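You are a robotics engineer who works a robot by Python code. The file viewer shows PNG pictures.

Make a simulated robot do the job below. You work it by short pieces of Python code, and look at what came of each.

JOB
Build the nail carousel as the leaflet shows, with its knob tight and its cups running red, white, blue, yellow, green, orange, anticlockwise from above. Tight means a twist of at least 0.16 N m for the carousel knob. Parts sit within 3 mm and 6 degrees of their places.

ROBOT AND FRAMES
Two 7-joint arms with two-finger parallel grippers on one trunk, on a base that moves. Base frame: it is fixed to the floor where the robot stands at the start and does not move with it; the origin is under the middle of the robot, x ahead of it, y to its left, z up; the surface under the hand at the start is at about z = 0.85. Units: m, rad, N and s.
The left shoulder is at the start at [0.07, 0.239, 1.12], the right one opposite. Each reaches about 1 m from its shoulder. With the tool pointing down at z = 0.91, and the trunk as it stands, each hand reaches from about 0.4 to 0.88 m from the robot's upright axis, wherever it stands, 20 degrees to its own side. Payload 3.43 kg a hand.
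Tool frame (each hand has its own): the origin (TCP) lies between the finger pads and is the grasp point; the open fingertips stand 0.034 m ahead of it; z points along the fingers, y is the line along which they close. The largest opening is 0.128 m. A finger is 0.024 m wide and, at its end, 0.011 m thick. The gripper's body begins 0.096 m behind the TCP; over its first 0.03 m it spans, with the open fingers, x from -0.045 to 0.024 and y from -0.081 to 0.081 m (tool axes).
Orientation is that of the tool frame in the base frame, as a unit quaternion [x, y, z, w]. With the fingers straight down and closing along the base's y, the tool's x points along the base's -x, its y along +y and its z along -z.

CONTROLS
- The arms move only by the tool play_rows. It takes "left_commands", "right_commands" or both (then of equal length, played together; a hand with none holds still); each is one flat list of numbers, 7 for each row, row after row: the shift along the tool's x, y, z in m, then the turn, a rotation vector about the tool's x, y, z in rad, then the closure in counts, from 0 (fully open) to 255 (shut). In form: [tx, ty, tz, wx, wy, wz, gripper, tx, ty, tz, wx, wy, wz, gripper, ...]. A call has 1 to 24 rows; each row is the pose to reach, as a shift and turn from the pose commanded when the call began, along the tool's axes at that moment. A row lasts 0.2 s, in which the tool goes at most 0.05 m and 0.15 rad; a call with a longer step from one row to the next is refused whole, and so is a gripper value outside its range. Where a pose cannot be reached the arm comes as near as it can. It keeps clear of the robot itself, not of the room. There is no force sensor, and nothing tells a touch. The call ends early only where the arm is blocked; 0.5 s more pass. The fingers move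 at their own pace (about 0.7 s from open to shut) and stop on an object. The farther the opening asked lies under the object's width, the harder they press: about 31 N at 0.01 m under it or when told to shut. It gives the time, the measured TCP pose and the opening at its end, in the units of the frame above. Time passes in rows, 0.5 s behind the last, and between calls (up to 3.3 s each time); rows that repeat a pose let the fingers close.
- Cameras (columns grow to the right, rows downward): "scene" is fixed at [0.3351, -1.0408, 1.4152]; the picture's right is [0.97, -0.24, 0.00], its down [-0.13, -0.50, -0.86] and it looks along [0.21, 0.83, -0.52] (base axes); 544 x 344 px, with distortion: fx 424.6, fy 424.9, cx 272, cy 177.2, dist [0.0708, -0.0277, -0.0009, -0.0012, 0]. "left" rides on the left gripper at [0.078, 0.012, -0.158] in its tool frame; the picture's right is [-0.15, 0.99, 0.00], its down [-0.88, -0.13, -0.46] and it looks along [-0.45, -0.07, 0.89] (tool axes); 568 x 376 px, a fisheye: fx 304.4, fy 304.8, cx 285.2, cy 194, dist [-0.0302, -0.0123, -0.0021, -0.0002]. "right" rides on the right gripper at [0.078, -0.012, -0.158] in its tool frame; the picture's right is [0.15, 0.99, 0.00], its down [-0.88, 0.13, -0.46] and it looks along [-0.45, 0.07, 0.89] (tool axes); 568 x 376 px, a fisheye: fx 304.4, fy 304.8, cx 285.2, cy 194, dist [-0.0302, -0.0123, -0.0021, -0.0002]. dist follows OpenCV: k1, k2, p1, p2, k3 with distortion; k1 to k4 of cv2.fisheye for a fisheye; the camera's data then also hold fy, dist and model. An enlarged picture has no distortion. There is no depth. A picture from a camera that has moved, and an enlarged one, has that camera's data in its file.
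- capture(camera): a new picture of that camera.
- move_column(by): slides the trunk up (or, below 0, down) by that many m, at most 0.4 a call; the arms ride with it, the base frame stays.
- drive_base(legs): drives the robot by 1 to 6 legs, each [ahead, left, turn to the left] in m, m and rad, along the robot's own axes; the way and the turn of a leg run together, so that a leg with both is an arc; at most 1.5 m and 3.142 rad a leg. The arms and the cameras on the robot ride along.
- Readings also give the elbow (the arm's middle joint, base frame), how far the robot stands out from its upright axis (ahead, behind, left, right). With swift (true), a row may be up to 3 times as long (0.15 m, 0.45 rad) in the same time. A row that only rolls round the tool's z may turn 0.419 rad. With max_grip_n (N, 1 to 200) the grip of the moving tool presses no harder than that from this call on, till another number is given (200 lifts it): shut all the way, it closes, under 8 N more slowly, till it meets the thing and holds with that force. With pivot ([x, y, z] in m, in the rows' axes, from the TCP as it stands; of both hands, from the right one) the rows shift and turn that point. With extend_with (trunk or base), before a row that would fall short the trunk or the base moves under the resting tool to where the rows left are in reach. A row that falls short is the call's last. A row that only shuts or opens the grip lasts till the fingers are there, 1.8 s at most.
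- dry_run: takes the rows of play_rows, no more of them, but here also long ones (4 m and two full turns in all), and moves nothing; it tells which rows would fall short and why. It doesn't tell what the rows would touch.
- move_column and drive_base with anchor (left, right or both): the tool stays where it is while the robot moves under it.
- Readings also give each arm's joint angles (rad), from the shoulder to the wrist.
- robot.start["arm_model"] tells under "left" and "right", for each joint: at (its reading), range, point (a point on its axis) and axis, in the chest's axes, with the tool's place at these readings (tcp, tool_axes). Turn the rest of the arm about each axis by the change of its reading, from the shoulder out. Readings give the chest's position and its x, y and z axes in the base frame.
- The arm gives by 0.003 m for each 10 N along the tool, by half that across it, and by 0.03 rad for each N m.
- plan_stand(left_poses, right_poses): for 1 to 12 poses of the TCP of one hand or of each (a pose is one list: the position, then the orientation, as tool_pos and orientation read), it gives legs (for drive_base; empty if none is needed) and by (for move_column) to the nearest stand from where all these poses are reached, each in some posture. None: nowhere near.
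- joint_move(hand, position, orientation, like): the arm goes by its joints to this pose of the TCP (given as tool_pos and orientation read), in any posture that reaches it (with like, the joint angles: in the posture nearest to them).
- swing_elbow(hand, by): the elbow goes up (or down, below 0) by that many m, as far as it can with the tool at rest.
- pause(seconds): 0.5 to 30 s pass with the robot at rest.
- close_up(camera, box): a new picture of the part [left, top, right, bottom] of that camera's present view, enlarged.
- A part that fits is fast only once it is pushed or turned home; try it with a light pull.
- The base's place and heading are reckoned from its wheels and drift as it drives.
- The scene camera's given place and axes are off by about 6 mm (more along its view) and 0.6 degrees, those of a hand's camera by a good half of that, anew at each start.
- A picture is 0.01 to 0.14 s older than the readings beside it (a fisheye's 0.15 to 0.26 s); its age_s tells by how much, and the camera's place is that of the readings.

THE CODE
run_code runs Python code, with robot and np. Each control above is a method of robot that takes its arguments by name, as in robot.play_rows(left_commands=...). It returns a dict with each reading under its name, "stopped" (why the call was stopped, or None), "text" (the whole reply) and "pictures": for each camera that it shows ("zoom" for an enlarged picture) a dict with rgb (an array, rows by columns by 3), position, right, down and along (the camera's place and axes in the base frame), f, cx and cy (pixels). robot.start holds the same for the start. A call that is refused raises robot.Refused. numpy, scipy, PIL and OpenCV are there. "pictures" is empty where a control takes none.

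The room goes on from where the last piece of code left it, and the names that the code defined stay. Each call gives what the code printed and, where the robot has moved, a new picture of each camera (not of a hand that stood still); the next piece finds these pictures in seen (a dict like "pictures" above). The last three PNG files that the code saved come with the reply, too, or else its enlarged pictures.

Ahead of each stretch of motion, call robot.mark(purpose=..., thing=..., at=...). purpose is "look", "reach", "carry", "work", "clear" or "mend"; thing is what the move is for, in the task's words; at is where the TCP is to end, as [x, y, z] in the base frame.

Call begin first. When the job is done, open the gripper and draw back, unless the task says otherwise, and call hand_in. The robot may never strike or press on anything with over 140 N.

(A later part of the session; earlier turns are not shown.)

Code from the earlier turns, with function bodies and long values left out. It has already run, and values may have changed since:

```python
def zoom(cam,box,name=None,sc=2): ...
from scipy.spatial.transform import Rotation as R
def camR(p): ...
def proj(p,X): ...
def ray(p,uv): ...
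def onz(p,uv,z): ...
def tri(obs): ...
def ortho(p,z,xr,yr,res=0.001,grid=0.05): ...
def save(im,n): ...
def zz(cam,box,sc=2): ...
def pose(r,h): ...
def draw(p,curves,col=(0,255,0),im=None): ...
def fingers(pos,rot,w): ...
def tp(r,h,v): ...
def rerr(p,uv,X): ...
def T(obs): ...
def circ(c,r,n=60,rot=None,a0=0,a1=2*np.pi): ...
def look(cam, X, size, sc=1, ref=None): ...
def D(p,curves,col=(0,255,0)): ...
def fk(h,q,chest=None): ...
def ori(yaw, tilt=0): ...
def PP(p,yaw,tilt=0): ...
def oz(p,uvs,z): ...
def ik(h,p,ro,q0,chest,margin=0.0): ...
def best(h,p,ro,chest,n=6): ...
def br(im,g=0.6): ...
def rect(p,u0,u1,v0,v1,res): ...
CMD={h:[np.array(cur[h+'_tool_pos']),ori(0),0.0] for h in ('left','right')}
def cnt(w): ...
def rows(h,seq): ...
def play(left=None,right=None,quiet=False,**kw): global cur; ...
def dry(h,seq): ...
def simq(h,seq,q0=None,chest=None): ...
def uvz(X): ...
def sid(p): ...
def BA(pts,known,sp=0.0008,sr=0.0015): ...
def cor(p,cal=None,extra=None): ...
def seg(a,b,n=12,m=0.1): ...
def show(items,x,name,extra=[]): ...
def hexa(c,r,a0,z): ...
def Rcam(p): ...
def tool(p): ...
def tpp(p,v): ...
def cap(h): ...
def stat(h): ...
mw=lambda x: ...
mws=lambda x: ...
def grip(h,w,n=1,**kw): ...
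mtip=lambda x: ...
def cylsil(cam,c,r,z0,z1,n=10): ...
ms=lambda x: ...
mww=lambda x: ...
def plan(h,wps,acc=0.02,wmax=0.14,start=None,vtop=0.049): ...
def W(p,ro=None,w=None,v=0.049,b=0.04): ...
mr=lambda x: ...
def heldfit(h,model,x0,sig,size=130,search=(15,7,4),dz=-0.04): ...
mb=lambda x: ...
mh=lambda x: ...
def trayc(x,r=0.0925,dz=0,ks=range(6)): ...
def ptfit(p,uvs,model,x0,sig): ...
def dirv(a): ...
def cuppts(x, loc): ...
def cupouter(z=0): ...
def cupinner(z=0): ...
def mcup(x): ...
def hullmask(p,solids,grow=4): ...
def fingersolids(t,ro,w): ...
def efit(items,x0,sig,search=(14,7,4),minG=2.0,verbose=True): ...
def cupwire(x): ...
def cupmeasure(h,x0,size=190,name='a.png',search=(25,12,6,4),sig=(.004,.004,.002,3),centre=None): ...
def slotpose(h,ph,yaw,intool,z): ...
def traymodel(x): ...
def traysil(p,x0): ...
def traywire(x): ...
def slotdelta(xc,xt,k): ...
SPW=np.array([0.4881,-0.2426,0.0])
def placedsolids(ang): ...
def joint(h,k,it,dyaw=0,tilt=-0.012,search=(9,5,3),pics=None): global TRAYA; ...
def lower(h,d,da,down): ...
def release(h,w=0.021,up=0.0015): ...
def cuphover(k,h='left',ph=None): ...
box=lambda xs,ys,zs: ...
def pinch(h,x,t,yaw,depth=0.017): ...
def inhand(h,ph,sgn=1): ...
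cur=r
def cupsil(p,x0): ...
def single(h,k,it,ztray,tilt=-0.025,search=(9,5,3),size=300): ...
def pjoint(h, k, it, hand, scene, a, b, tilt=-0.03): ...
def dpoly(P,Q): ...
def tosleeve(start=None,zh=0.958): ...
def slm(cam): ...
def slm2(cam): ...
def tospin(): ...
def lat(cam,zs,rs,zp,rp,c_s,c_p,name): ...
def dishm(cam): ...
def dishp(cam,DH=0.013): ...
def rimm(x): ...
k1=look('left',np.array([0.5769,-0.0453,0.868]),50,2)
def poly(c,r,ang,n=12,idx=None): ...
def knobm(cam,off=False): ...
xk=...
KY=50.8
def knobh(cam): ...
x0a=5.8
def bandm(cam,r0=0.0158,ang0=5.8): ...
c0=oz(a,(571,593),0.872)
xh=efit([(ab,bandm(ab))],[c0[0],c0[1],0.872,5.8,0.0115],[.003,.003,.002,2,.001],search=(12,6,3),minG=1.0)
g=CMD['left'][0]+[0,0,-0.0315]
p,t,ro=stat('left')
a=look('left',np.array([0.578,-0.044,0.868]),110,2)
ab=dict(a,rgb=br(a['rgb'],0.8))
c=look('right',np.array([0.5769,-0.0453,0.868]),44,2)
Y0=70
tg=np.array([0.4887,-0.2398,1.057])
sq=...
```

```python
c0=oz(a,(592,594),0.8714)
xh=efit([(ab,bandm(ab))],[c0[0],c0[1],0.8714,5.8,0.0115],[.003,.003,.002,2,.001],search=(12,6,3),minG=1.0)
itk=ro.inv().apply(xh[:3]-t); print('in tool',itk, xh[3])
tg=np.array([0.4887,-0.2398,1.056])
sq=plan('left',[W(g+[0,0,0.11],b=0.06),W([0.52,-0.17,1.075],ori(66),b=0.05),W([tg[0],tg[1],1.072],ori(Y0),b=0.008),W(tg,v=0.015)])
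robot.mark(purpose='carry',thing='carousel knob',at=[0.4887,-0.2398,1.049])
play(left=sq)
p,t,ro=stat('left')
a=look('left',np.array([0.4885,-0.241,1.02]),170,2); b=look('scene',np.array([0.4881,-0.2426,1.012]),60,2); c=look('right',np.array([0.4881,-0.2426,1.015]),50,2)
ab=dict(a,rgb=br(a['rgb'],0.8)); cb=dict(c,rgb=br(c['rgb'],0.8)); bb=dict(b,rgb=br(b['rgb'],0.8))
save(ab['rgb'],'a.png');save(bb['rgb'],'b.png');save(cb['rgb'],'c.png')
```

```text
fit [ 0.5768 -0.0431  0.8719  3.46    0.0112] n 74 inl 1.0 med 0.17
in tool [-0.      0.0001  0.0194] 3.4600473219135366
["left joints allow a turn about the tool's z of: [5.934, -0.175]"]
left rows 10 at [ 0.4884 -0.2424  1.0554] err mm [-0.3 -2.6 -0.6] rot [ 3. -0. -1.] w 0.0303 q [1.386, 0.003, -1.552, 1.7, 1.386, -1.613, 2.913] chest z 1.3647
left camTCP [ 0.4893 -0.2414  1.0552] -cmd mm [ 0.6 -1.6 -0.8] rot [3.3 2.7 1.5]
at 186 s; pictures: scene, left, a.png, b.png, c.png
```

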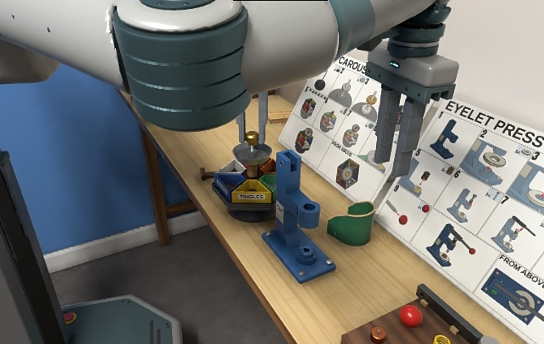

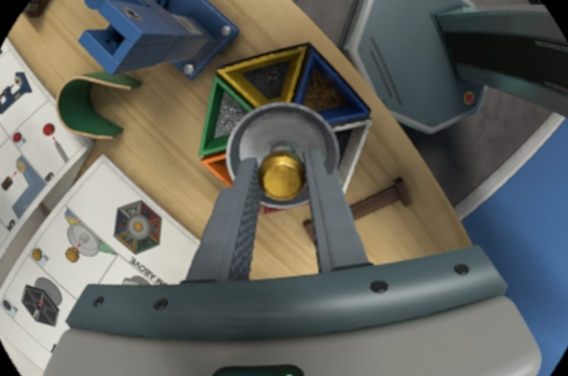

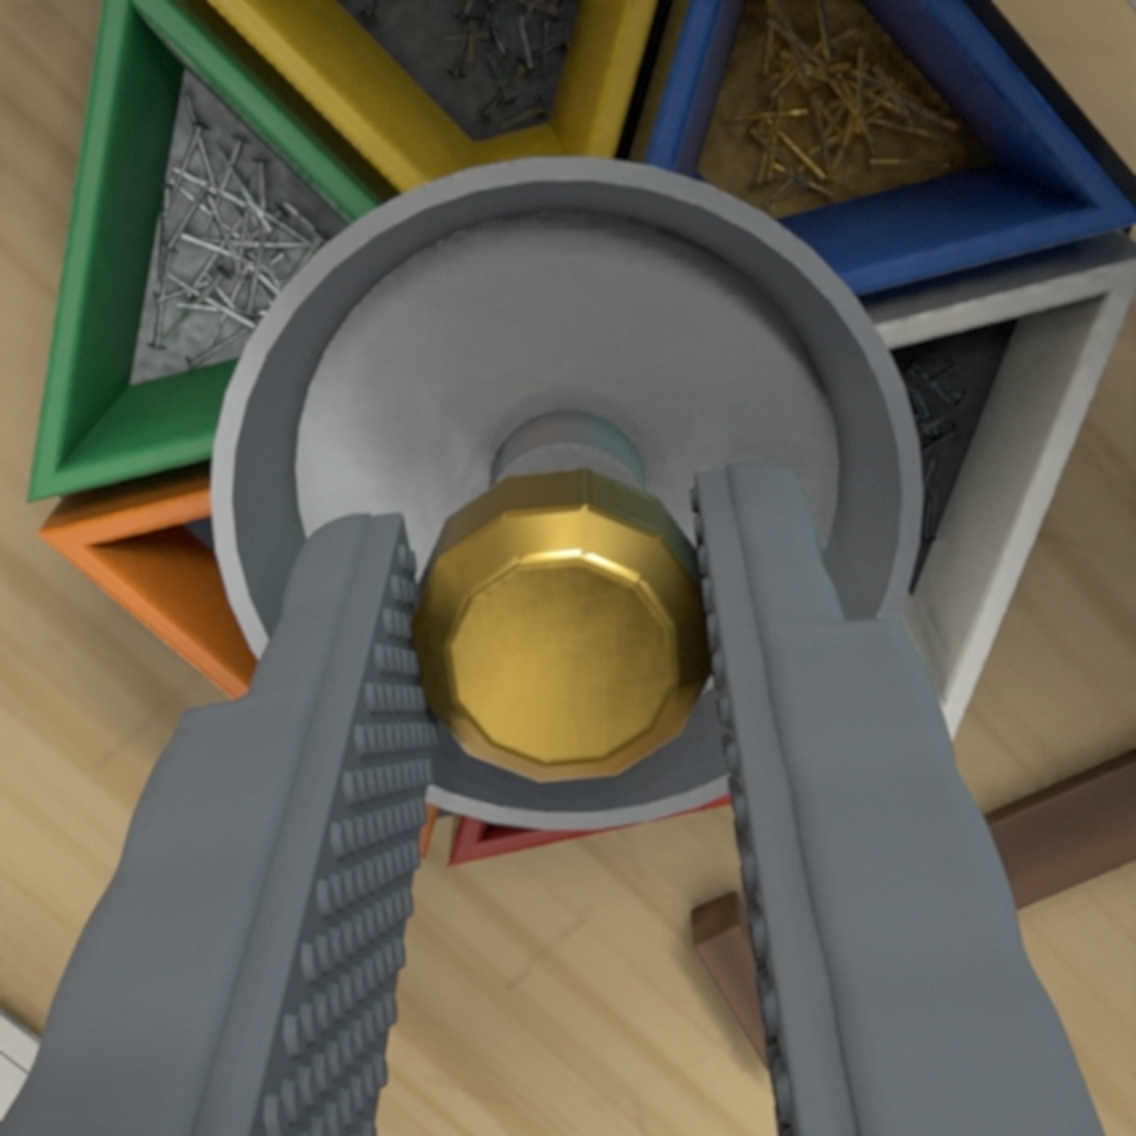

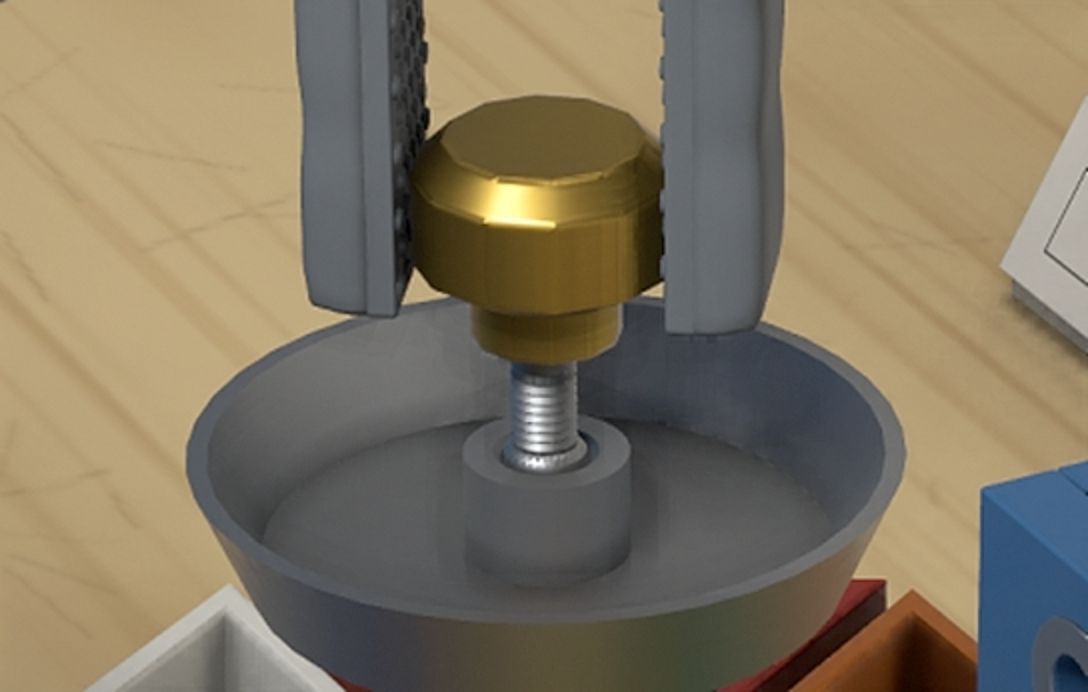

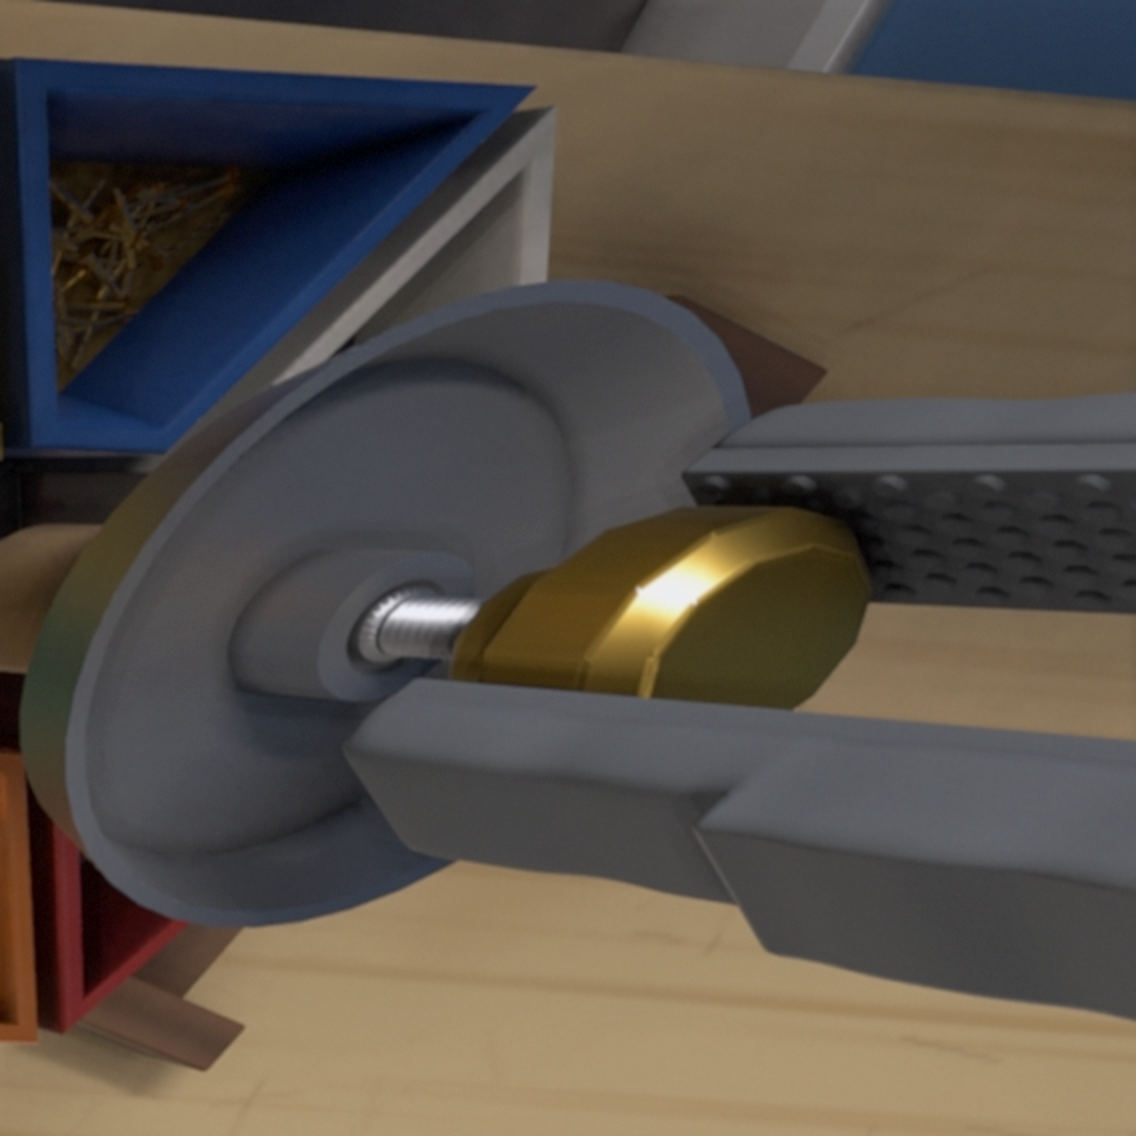

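```python
c0=oz(a,(566,500),0.997)
xd=efit([(ab,lambda x:[circ(x[:3],0.0428,50,a0=np.radians(250-115),a1=np.radians(250+115)),circ(x[:3],0.0403,50,a0=np.radians(250-115),a1=np.radians(250+115)),circ(x[:3],0.0428,12,a0=np.radians(50),a1=np.radians(85)),circ(x[:3],0.0403,12,a0=np.radians(50),a1=np.radians(85))])],[c0[0],c0[1],0.997],[.003,.003,.004],search=(16,8,4),minG=1.0)
kb=t+ro.apply([itk[0],itk[1],0.040]); print('dish',xd,'knob bottom',kb,'knob-dish mm',(kb-xd)*1e3)
def kn3(cam,ang0,side):
    cm=cor(cam)
    def m(x):
        # knob band-top centre xyz, angle
        c_=np.array(x[:3]); d_=cm['position'][:2]-x[:2]; an=np.degrees(np.arctan2(d_[1],d_[0]))
        cs=[np.cos(np.radians(ang0+15+30*i-an)) for i in range(12)]
        nr=[i for i in range(12) if cs[i]>0.3]
        return poly(c_+[0,0,x[4]],x[5],x[3])+poly(c_,0.0158,x[3],idx=nr)+poly(c_-[0,0,0.0112],0.0158,x[3],idx=nr)+poly(c_-[0,0,x[6]],x[7],x[3],idx=[i for i in range(12) if cs[i]>0])
    return m
ang0=3.46+Y0-50.7
c1=oz(b,(544,138),1.040)
xs_=efit([(bb,kn3(bb,ang0,0))],[SPW[0],SPW[1],1.0365,ang0,0.0037,0.012,0.0205,0.009],[.001,.0003,.003,2,.0005,.0005,.002,.001],search=(16,8,4),minG=1.0)
save(D(bb,kn3(bb,ang0,0)(xs_)+cylsil(cor(bb),SPW,0.004,1.0,1.009)+[circ([*SPW[:2],0.9975],0.0428),circ([*SPW[:2],0.9975],0.010)]),'b.png')
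```

```text
fit [ 0.4882 -0.243   0.9977] n 81 inl 0.58 med 1.34
dish [ 0.4882 -0.243   0.9977] knob bottom [ 0.4891 -0.2412  1.0152] knob-dish mm [ 0.8925  1.8564 17.5213]
fit [ 0.4886 -0.2425  1.035  22.4799  0.0038  0.012   0.0211  0.009 ] n 138 inl 0.77 med 0.43
at 186 s; pictures: b.png
```

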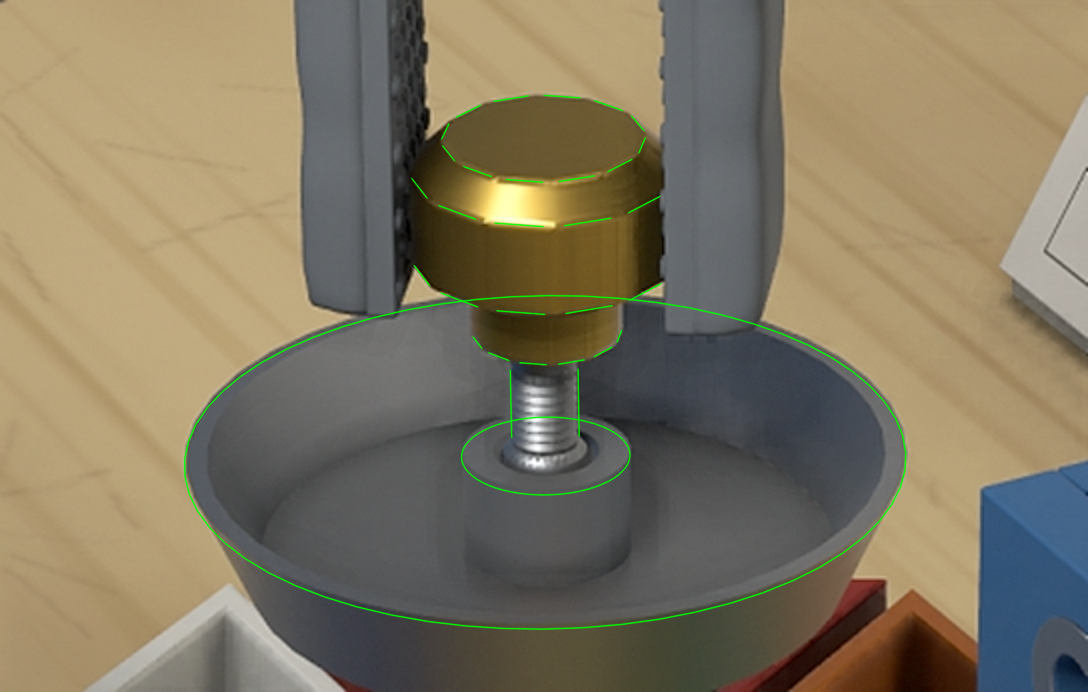

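```python
def dishv(cam,arcs):
    def m(x):
        rot=R.from_rotvec([x[3],x[4],0]); out=[]
        for a0,a1 in arcs:
            n=max(6,int((a1-a0)/5))
            out+=[circ(x[:3],x[5],n,rot,np.radians(a0),np.radians(a1)),circ(x[:3],x[5]-0.0025,n,rot,np.radians(a0),np.radians(a1))]
        return out
    return m
sg=[.002,.002,.0003,.01,.01,.001]
c0=oz(a,(566,500),0.998)
da_=efit([(ab,dishv(ab,[(140,360),(52,85)]))],[c0[0],c0[1],0.998,0,0,0.0428],sg,search=(16,8,4,3),minG=1.0)
db_=efit([(bb,dishv(bb,[(125,395)]))],[SPW[0],SPW[1],0.998,0,0,0.0428],sg,search=(10,6,3),minG=1.0)
c0=oz(c,(395,622),0.998)
dc_=efit([(cb,dishv(cb,[(140,370)]))],[c0[0],c0[1],0.998,0,0,0.0428],sg,search=(20,10,6,3),minG=1.0)
kc0=oz(a,(563,643),1.036)
ka_=efit([(ab,bandm(ab,ang0=ang0))],[kc0[0],kc0[1],1.036,ang0,0.0112],[.003,.003,.002,2,.0003],search=(12,6,3),minG=1.0)
c0=oz(c,(756,630),1.039)
def kc(x): return [poly(np.array(x[:3])+[0,0,0.0038],0.012,x[3])[i] for i in (3,4,5,6,7,8)]+[poly(np.array(x[:3]),0.0158,x[3])[i] for i in (5,6,7,8)]+[poly(np.array(x[:3])-[0,0,0.0112],0.0158,x[3])[i] for i in (5,6,7,8)]
kc_=efit([(cb,kc)],[c0[0],c0[1],1.0352,ang0],[.002,.002,.0003,1],search=(16,8,4),minG=1.0)
save(D(ab,dishv(ab,[(0,360)])(da_)+bandm(ab,ang0=ang0)(ka_)),'a.png'); save(D(cb,dishv(cb,[(0,360)])(dc_)+kc(kc_)),'c.png')
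A_=[];y_=[]
for cam,d_,k_ in ((ab,da_,ka_),(bb,db_,xs_),(cb,dc_,kc_)):
    u=np.array(k_[:3])-cor(cam)['position']; u/=np.linalg.norm(u); Pm=np.eye(3)-np.outer(u,u); A_.append(Pm); y_.append(Pm@(np.array(k_[:3])-d_[:3])); print((np.array(k_[:3])-d_[:3])*1e3)
for sel in ((0,1),(0,2),(0,1,2)):
    s_=np.linalg.lstsq(np.vstack([A_[i] for i in sel]),np.concatenate([y_[i] for i in sel]),rcond=None); print(sel,s_[0]*1e3,s_[1])
```

```text
fit [ 0.4884 -0.2429  0.9981 -0.0374  0.0179  0.0433] n 66 inl 0.59 med 1.0
fit [ 0.4883 -0.2422  0.998   0.003   0.0008  0.0427] n 110 inl 0.99 med 0.27
fit [ 0.4899 -0.24    0.9982  0.0038 -0.0013  0.0429] n 89 inl 0.97 med 0.44
fit [ 0.4901 -0.2399  1.0328 22.7718  0.0128] n 73 inl 0.88 med 0.6
fit [ 0.4806 -0.2183  1.0171 22.8027] n 50 inl 0.5 med 1.4
[ 1.704   3.0355 34.6928]
[ 0.2846 -0.2595 36.9903]
[-9.3378 21.7181 18.9254]
(0, 1) [ 1.1803  2.6822 35.6082] [0.]
(0, 2) [-1.008   0.087  38.2088] [0.]
(0, 1, 2) [-0.5499  0.2129 37.4439] [0.]
at 186 s; pictures: a.png, c.png
```

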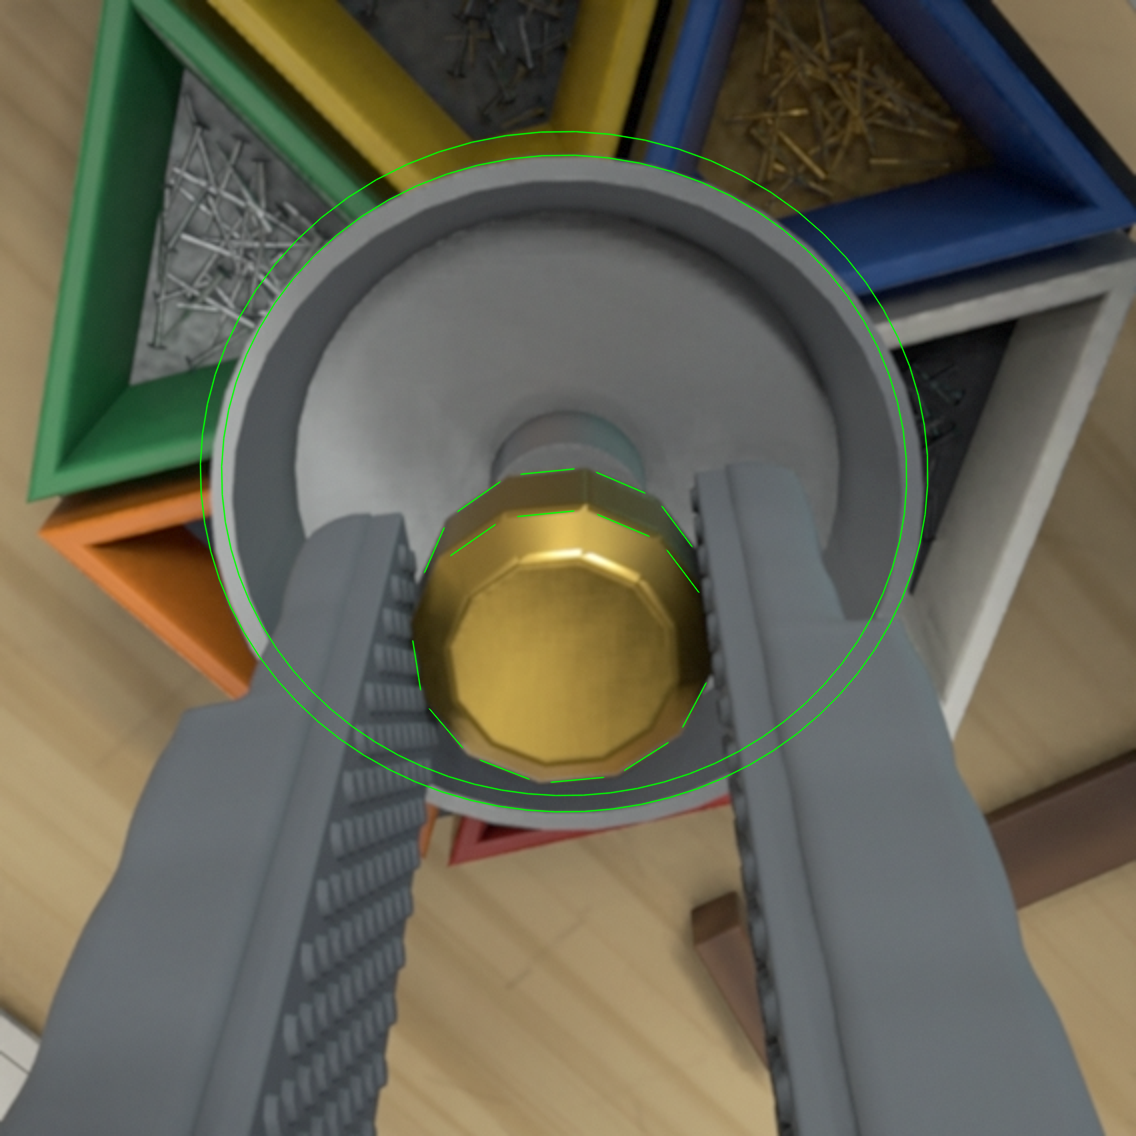

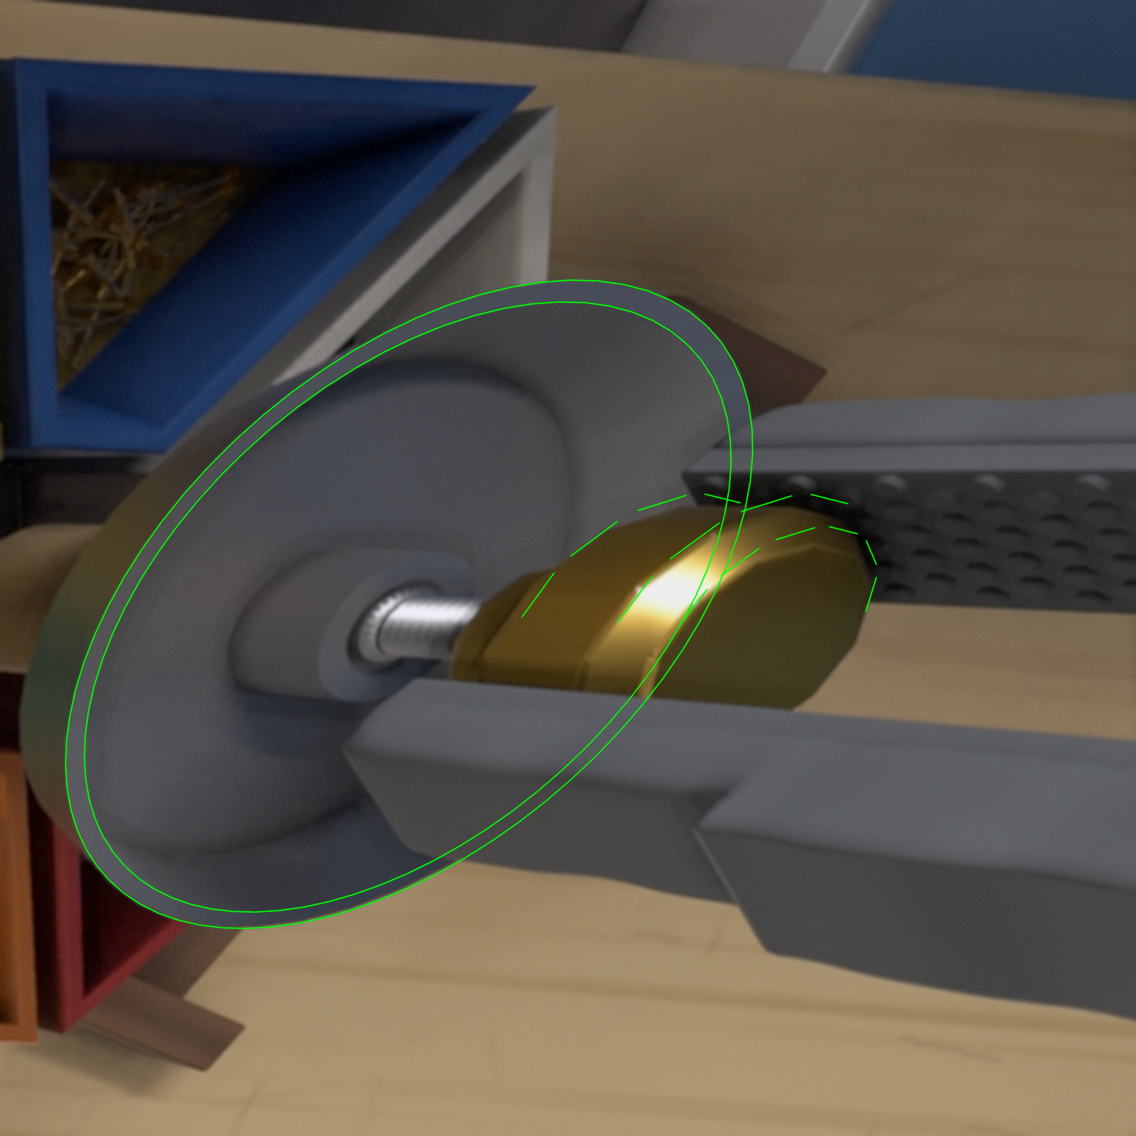

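```python
c0=oz(a,(566,518),0.998)
da_=efit([(ab,dishv(ab,[(140,360),(52,85)]))],[c0[0],c0[1],0.998,0,0,0.0428],[.002,.002,.0003,.005,.005,.0005],search=(10,6,4,3),minG=1.0)
ka_=t+ro.apply(itk)
def kc(x): 
    x=[x[0],x[1],1.0352,x[2]]
    return [poly(np.array(x[:3])+[0,0,0.0038],0.012,x[3])[i] for i in (2,3,4,5,6,7,8)]+[poly(np.array(x[:3]),0.0158,x[3])[i] for i in (6,7,8)]+[poly(np.array(x[:3])-[0,0,0.0112],0.0158,x[3])[i] for i in (6,7,8)]+[poly(np.array(x[:3])-[0,0,0.0211],0.009,x[3])[i] for i in (6,7,8)]
kc_=efit([(cb,kc)],[dc_[0]+0.0003,dc_[1],ang0],[.002,.002,1],search=(10,6,4),minG=1.0)
save(D(ab,dishv(ab,[(0,360)])(da_)+poly(ka_,0.0158,ang0)),'a.png'); save(D(cb,dishv(cb,[(0,360)])(dc_)+kc(kc_)),'c.png')
kc3=np.r_[kc_[:2],1.0352]
A_=[];y_=[]
for cam,d_,k_ in ((ab,da_,ka_),(bb,db_,xs_),(cb,dc_,kc3)):
    u=np.array(k_[:3])-cor(cam)['position']; u/=np.linalg.norm(u); Pm=np.eye(3)-np.outer(u,u); A_.append(Pm); y_.append(Pm@(np.array(k_[:3])-d_[:3])); print((np.array(k_[:3])-d_[:3])*1e3)
for sel in ((0,1),(0,2),(0,1,2)):
    s_=np.linalg.lstsq(np.vstack([A_[i] for i in sel]),np.concatenate([y_[i] for i in sel]),rcond=None); print(sel,s_[0]*1e3,np.sqrt(s_[1])*1e3)
```

```text
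fit [ 0.4876 -0.2436  1.0068  0.0001  0.0002  0.0409] n 102 inl 0.99 med 0.32
fit [ 0.4899 -0.2399 22.2681] n 78 inl 0.54 med 1.34
[ 1.5326  2.3411 29.088 ]
[ 0.2846 -0.2595 36.9903]
[-0.0524  0.1533 36.9775]
(0, 1) [-0.0684 -0.9343 37.2896] [0.3101]
(0, 2) [-0.0713 -0.799  37.4958] [0.4416]
(0, 1, 2) [ 0.0125 -0.7775 37.3611] [0.5047]
at 186 s; pictures: a.png, c.png
```

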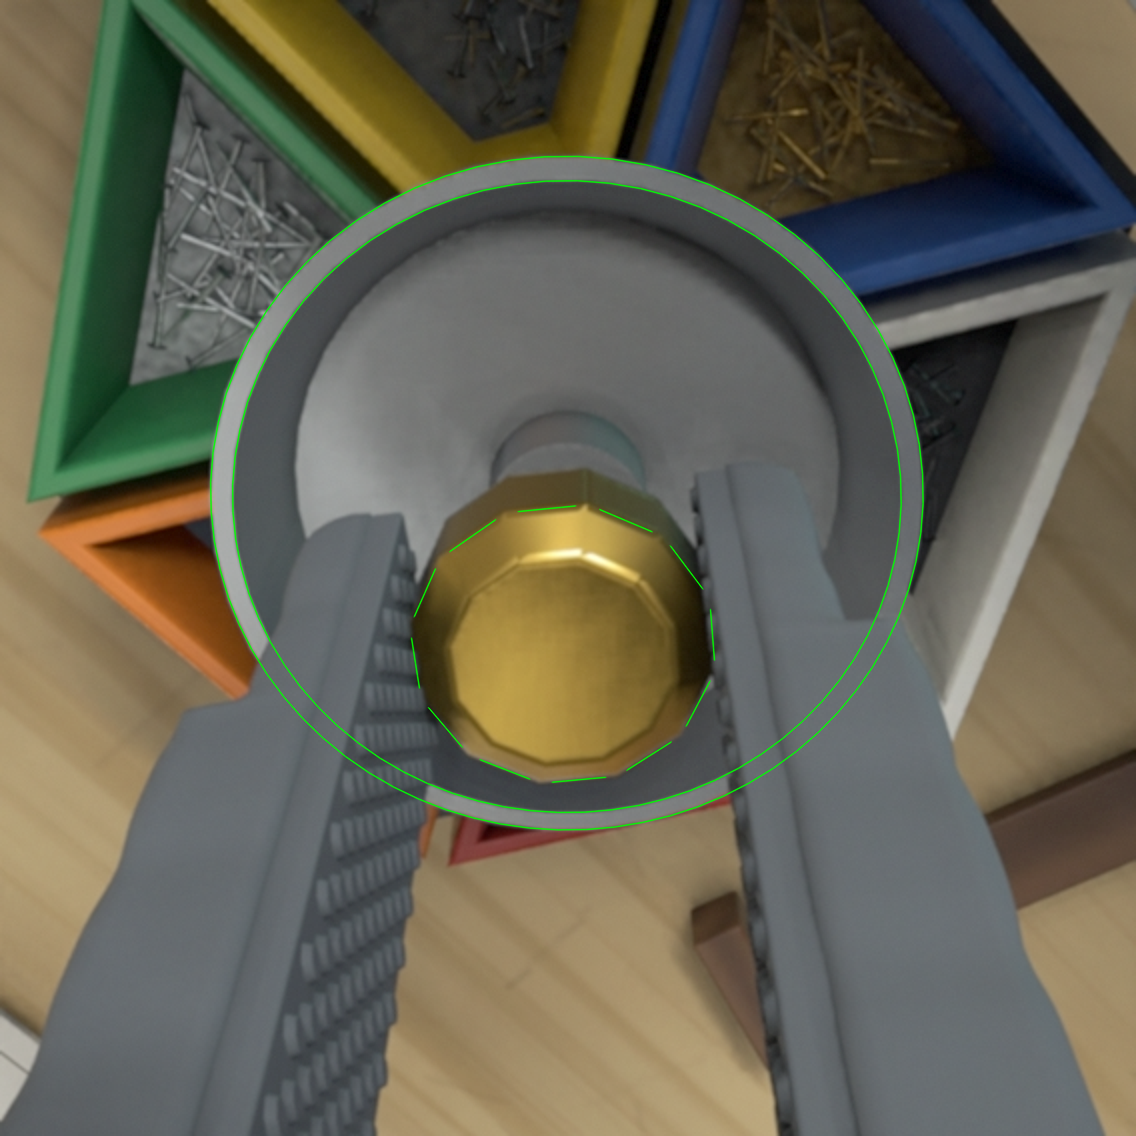

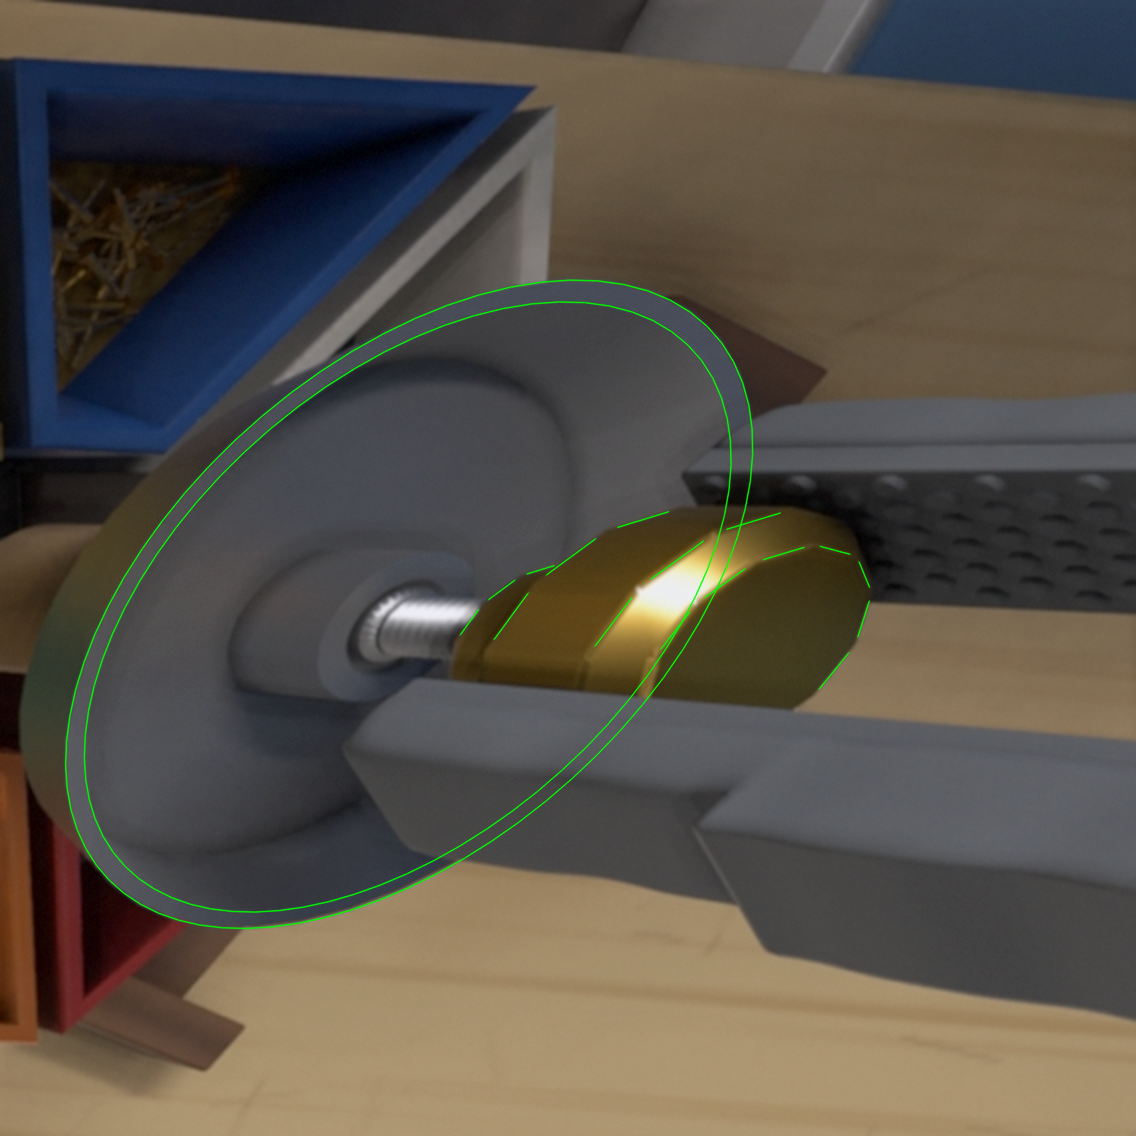

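```python
XY=tg[:2]+[-0.0003,0.0]
robot.mark(purpose='carry',thing='carousel knob',at=[float(XY[0]),float(XY[1]),1.0505])
play(left=plan('left',[W([*XY,1.0505],v=0.003)]))
KZ=[]
def knobz(ang,z0,name='b.png',side=True):
    b=look('scene',np.array([0.4881,-0.2426,1.012]),60,2); bb=dict(b,rgb=br(b['rgb'],0.8)); cm=cor(bb)
    def m(x):
        c_=np.array([x[0],-0.2425+(x[0]-0.4883)*-0.19,x[1]]); an=259
        cs=[np.cos(np.radians(ang+15+30*i-an)) for i in range(12)]; nr=[i for i in range(12) if cs[i]>0.5]
        return poly(c_+[0,0,0.0249],0.012,x[2])+poly(c_+[0,0,0.0211],0.0158,x[2],idx=nr)+poly(c_+[0,0,0.0099],0.0158,x[2],idx=nr)+poly(c_,0.009,x[2],idx=[i for i in range(12) if cs[i]>0])
    x=efit([(bb,m)],[0.4883,z0,ang],[.001,.002,3],search=(14,7,4),minG=1.0)
    d_=efit([(bb,dishv(bb,[(150,370)]))],[0.4883,-0.2422,0.998,0,0,0.0427],[.002,.002,.0003,.01,.01,.0003],search=(10,6,3),minG=1.0)
    save(D(bb,m(x)),name); print('knob bottom z',round(x[1],5),'x',round(x[0],5),'ang',round(x[2],1)); KZ.append((cur['clock'],x,d_)); return x
p,t,ro=stat('left'); x=knobz(22.5,1.0095)
```

```text
["left joints allow a turn about the tool's z of: [5.934, -0.175]"]
left rows 2 at [ 0.4889 -0.2406  1.0494] err mm [ 0.5 -0.8 -1.1] rot [ 2.  1. -1.] w 0.0303 q [1.377, 0.005, -1.559, 1.698, 1.377, -1.607, 2.909] chest z 1.3647
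left camTCP [ 0.4878 -0.2412  1.0506] -cmd mm [-0.6 -1.4  0.1] rot [3.6 4.7 1.8]
fit [ 0.4879  1.0082 22.3119] n 127 inl 0.79 med 0.42
fit [ 0.4883 -0.2422  0.998   0.0029  0.0005  0.0427] n 87 inl 0.99 med 0.28
knob bottom z 1.00821 x 0.48788 ang 22.3
at 187 s; pictures: scene, left, b.png
```

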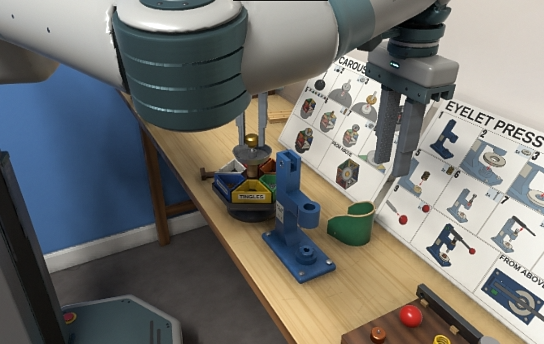

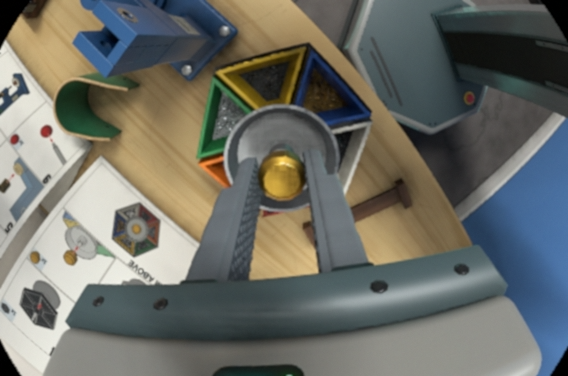

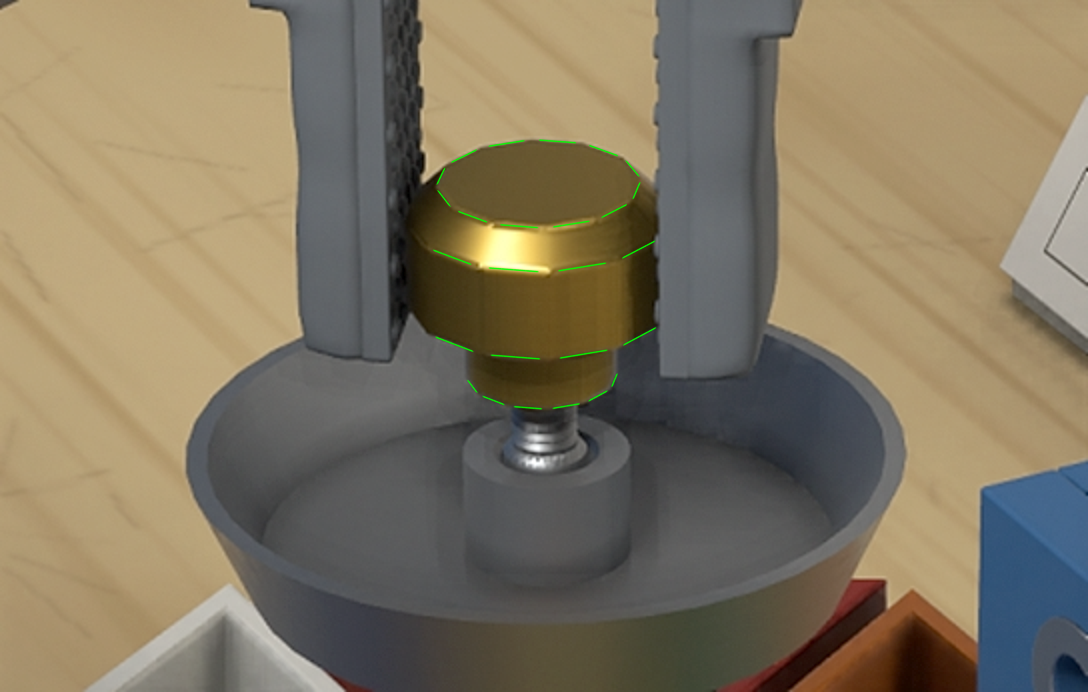

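```python
XY=XY+[0.0002,0]
robot.mark(purpose='carry',thing='carousel knob',at=[float(XY[0]),float(XY[1]),1.0465])
play(left=plan('left',[W([*XY,1.0465],v=0.003)]))
p,t,ro=stat('left'); x=knobz(22.5,1.005)
```

```text
["left joints allow a turn about the tool's z of: [5.934, -0.175]"]
left rows 2 at [ 0.4895 -0.241   1.0461] err mm [ 0.9 -1.2 -0.4] rot [ 2.  1. -1.] w 0.0303 q [1.372, 0.005, -1.562, 1.695, 1.374, -1.604, 2.908] chest z 1.3646
left camTCP [ 0.4889 -0.2412  1.0461] -cmd mm [ 0.3 -1.4 -0.4] rot [ 3.2  5.  -0.1]
fit [ 0.4884  1.0054 22.407 ] n 127 inl 0.72 med 0.5
fit [ 0.4883 -0.2422  0.998   0.0028  0.0004  0.0427] n 84 inl 0.98 med 0.3
knob bottom z 1.00535 x 0.48836 ang 22.4
at 187 s; pictures: scene, left, b.png
```

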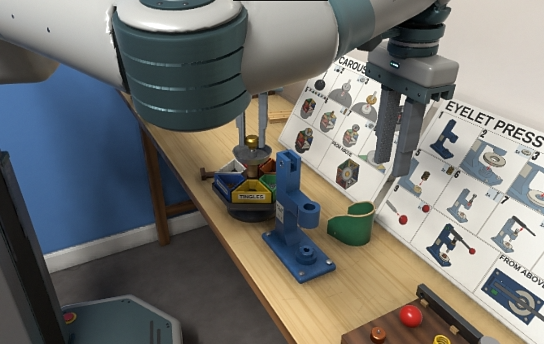

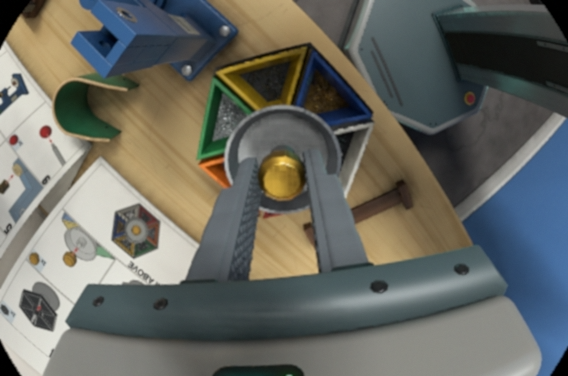

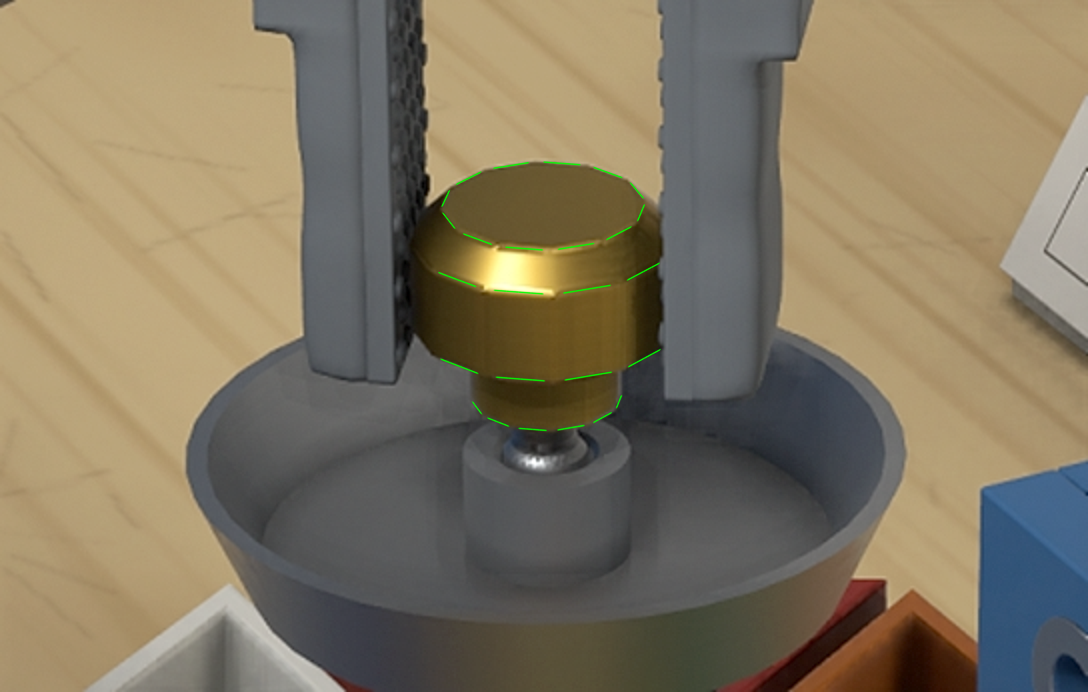

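```python
YAW=70.0
def roll(to,dz=0,step=0.3,gripv=255,first=0.14,**kw):
    # roll the left hand about its own axis to yaw `to`; dz goes with the first row
    global YAW
    p0=CMD['left'][0]; p1=p0+[0,0,dz]; tot=np.radians(to-YAW); sg_=np.sign(tot); T_=abs(tot)
    if T_<=first: A=[T_]
    else:
        last=min(first*1.3,(T_-first)/2) if T_-first>step else 0
        n=int(np.ceil((T_-first-last)/step)); A=list(np.linspace(first,T_-last,n+1))+([T_] if last else [])
    sq=[(p1,ori(YAW+sg_*np.degrees(a_)),gripv) for a_ in A]
    r=play(left=sq,**kw); YAW=to; return r
robot.mark(purpose='work',thing='carousel knob',at=[float(XY[0]),float(XY[1]),1.0455])
roll(-95,dz=-0.001,step=0.25)
p,t,ro=stat('left'); x=knobz((22.4-165)%30,1.0048)
```

```text
["left joints allow a turn about the tool's z of: [2.967, -2.967]"]
left rows 13 at [ 0.4894 -0.2406  1.0456] err mm [ 0.8 -0.8  0.1] rot [-2. -4. -2.] w 0.0303 q [1.491, 0.002, -1.689, 1.703, 1.466, -1.461, 0.054] chest z 1.3621
left camTCP [ 0.4878 -0.2414  1.0468] -cmd mm [-0.8 -1.6  1.3] rot [-3.2 -5.6 -0.9]
fit [0.4882 1.0039 7.0183] n 124 inl 0.8 med 0.51
fit [ 0.4883 -0.2422  0.998   0.003   0.0005  0.0427] n 84 inl 0.99 med 0.3
knob bottom z 1.00391 x 0.48817 ang 7.0
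at 190 s; pictures: scene, left, b.png
```

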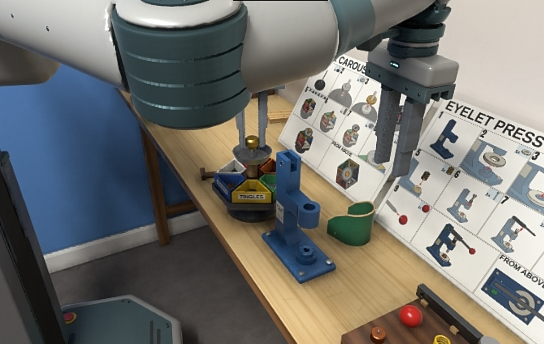

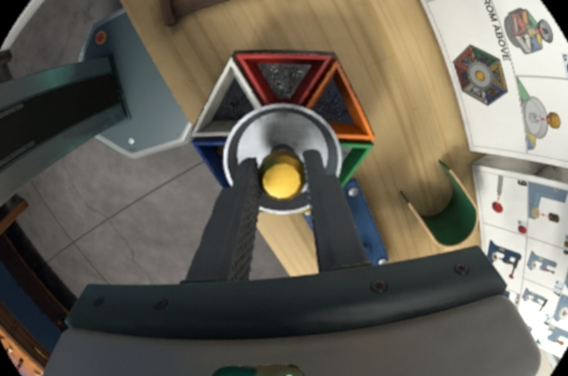

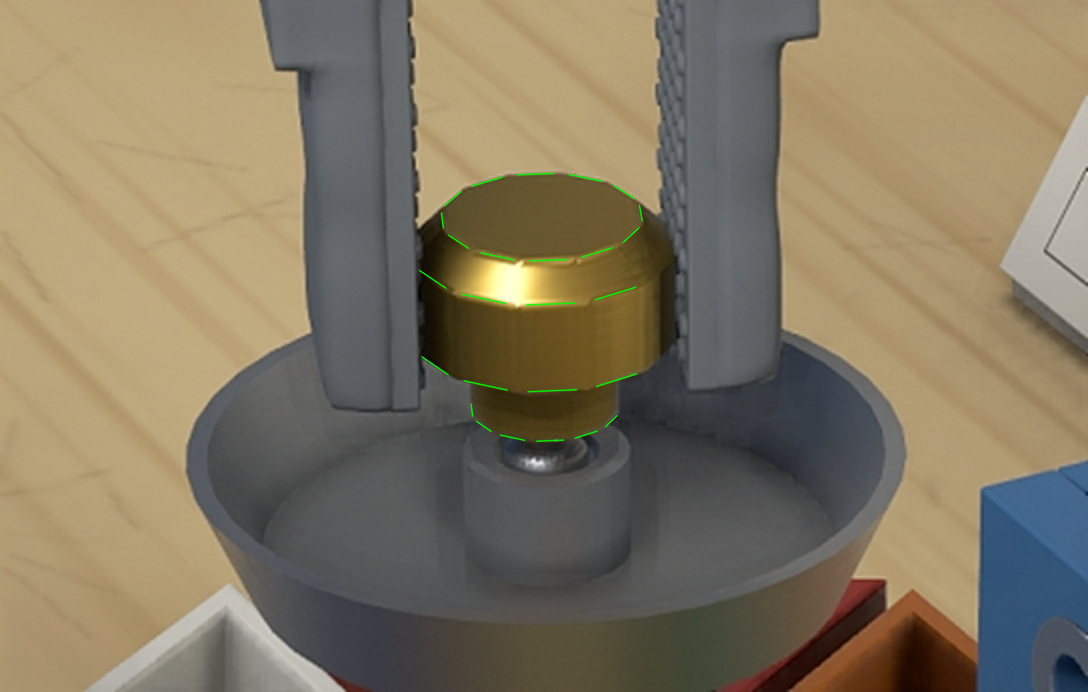

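```python
robot.mark(purpose='work',thing='carousel knob',at=[float(XY[0]),float(XY[1]),1.044])
roll(-255,dz=-0.0016,step=0.3)
p,t,ro=stat('left'); x=knobz((7.0-160)%30,1.0026)
c=look('right',np.array([0.4881,-0.2426,1.005]),50,2); save(br(c['rgb'],0.7),'c.png')
```

```text
["left joints allow a turn about the tool's z of: [0.175, -5.76]"]
left rows 11 at [ 0.4881 -0.2407  1.0444] err mm [-0.5 -0.9  0.5] rot [-3. -0. -1.] w 0.0303 q [1.545, -0.007, -1.752, 1.7, 1.515, -1.391, -2.737] chest z 1.362
left camTCP [ 0.4879 -0.2409  1.0448] -cmd mm [-0.7 -1.1  0.9] rot [-1.9  1.3  0.3]
fit [ 0.4882  1.0034 27.8094] n 117 inl 0.74 med 0.65
fit [ 0.4883 -0.2422  0.998   0.0024  0.0007  0.0427] n 85 inl 0.99 med 0.3
knob bottom z 1.00336 x 0.48819 ang 27.8
at 193 s; pictures: scene, left, b.png, c.png
```

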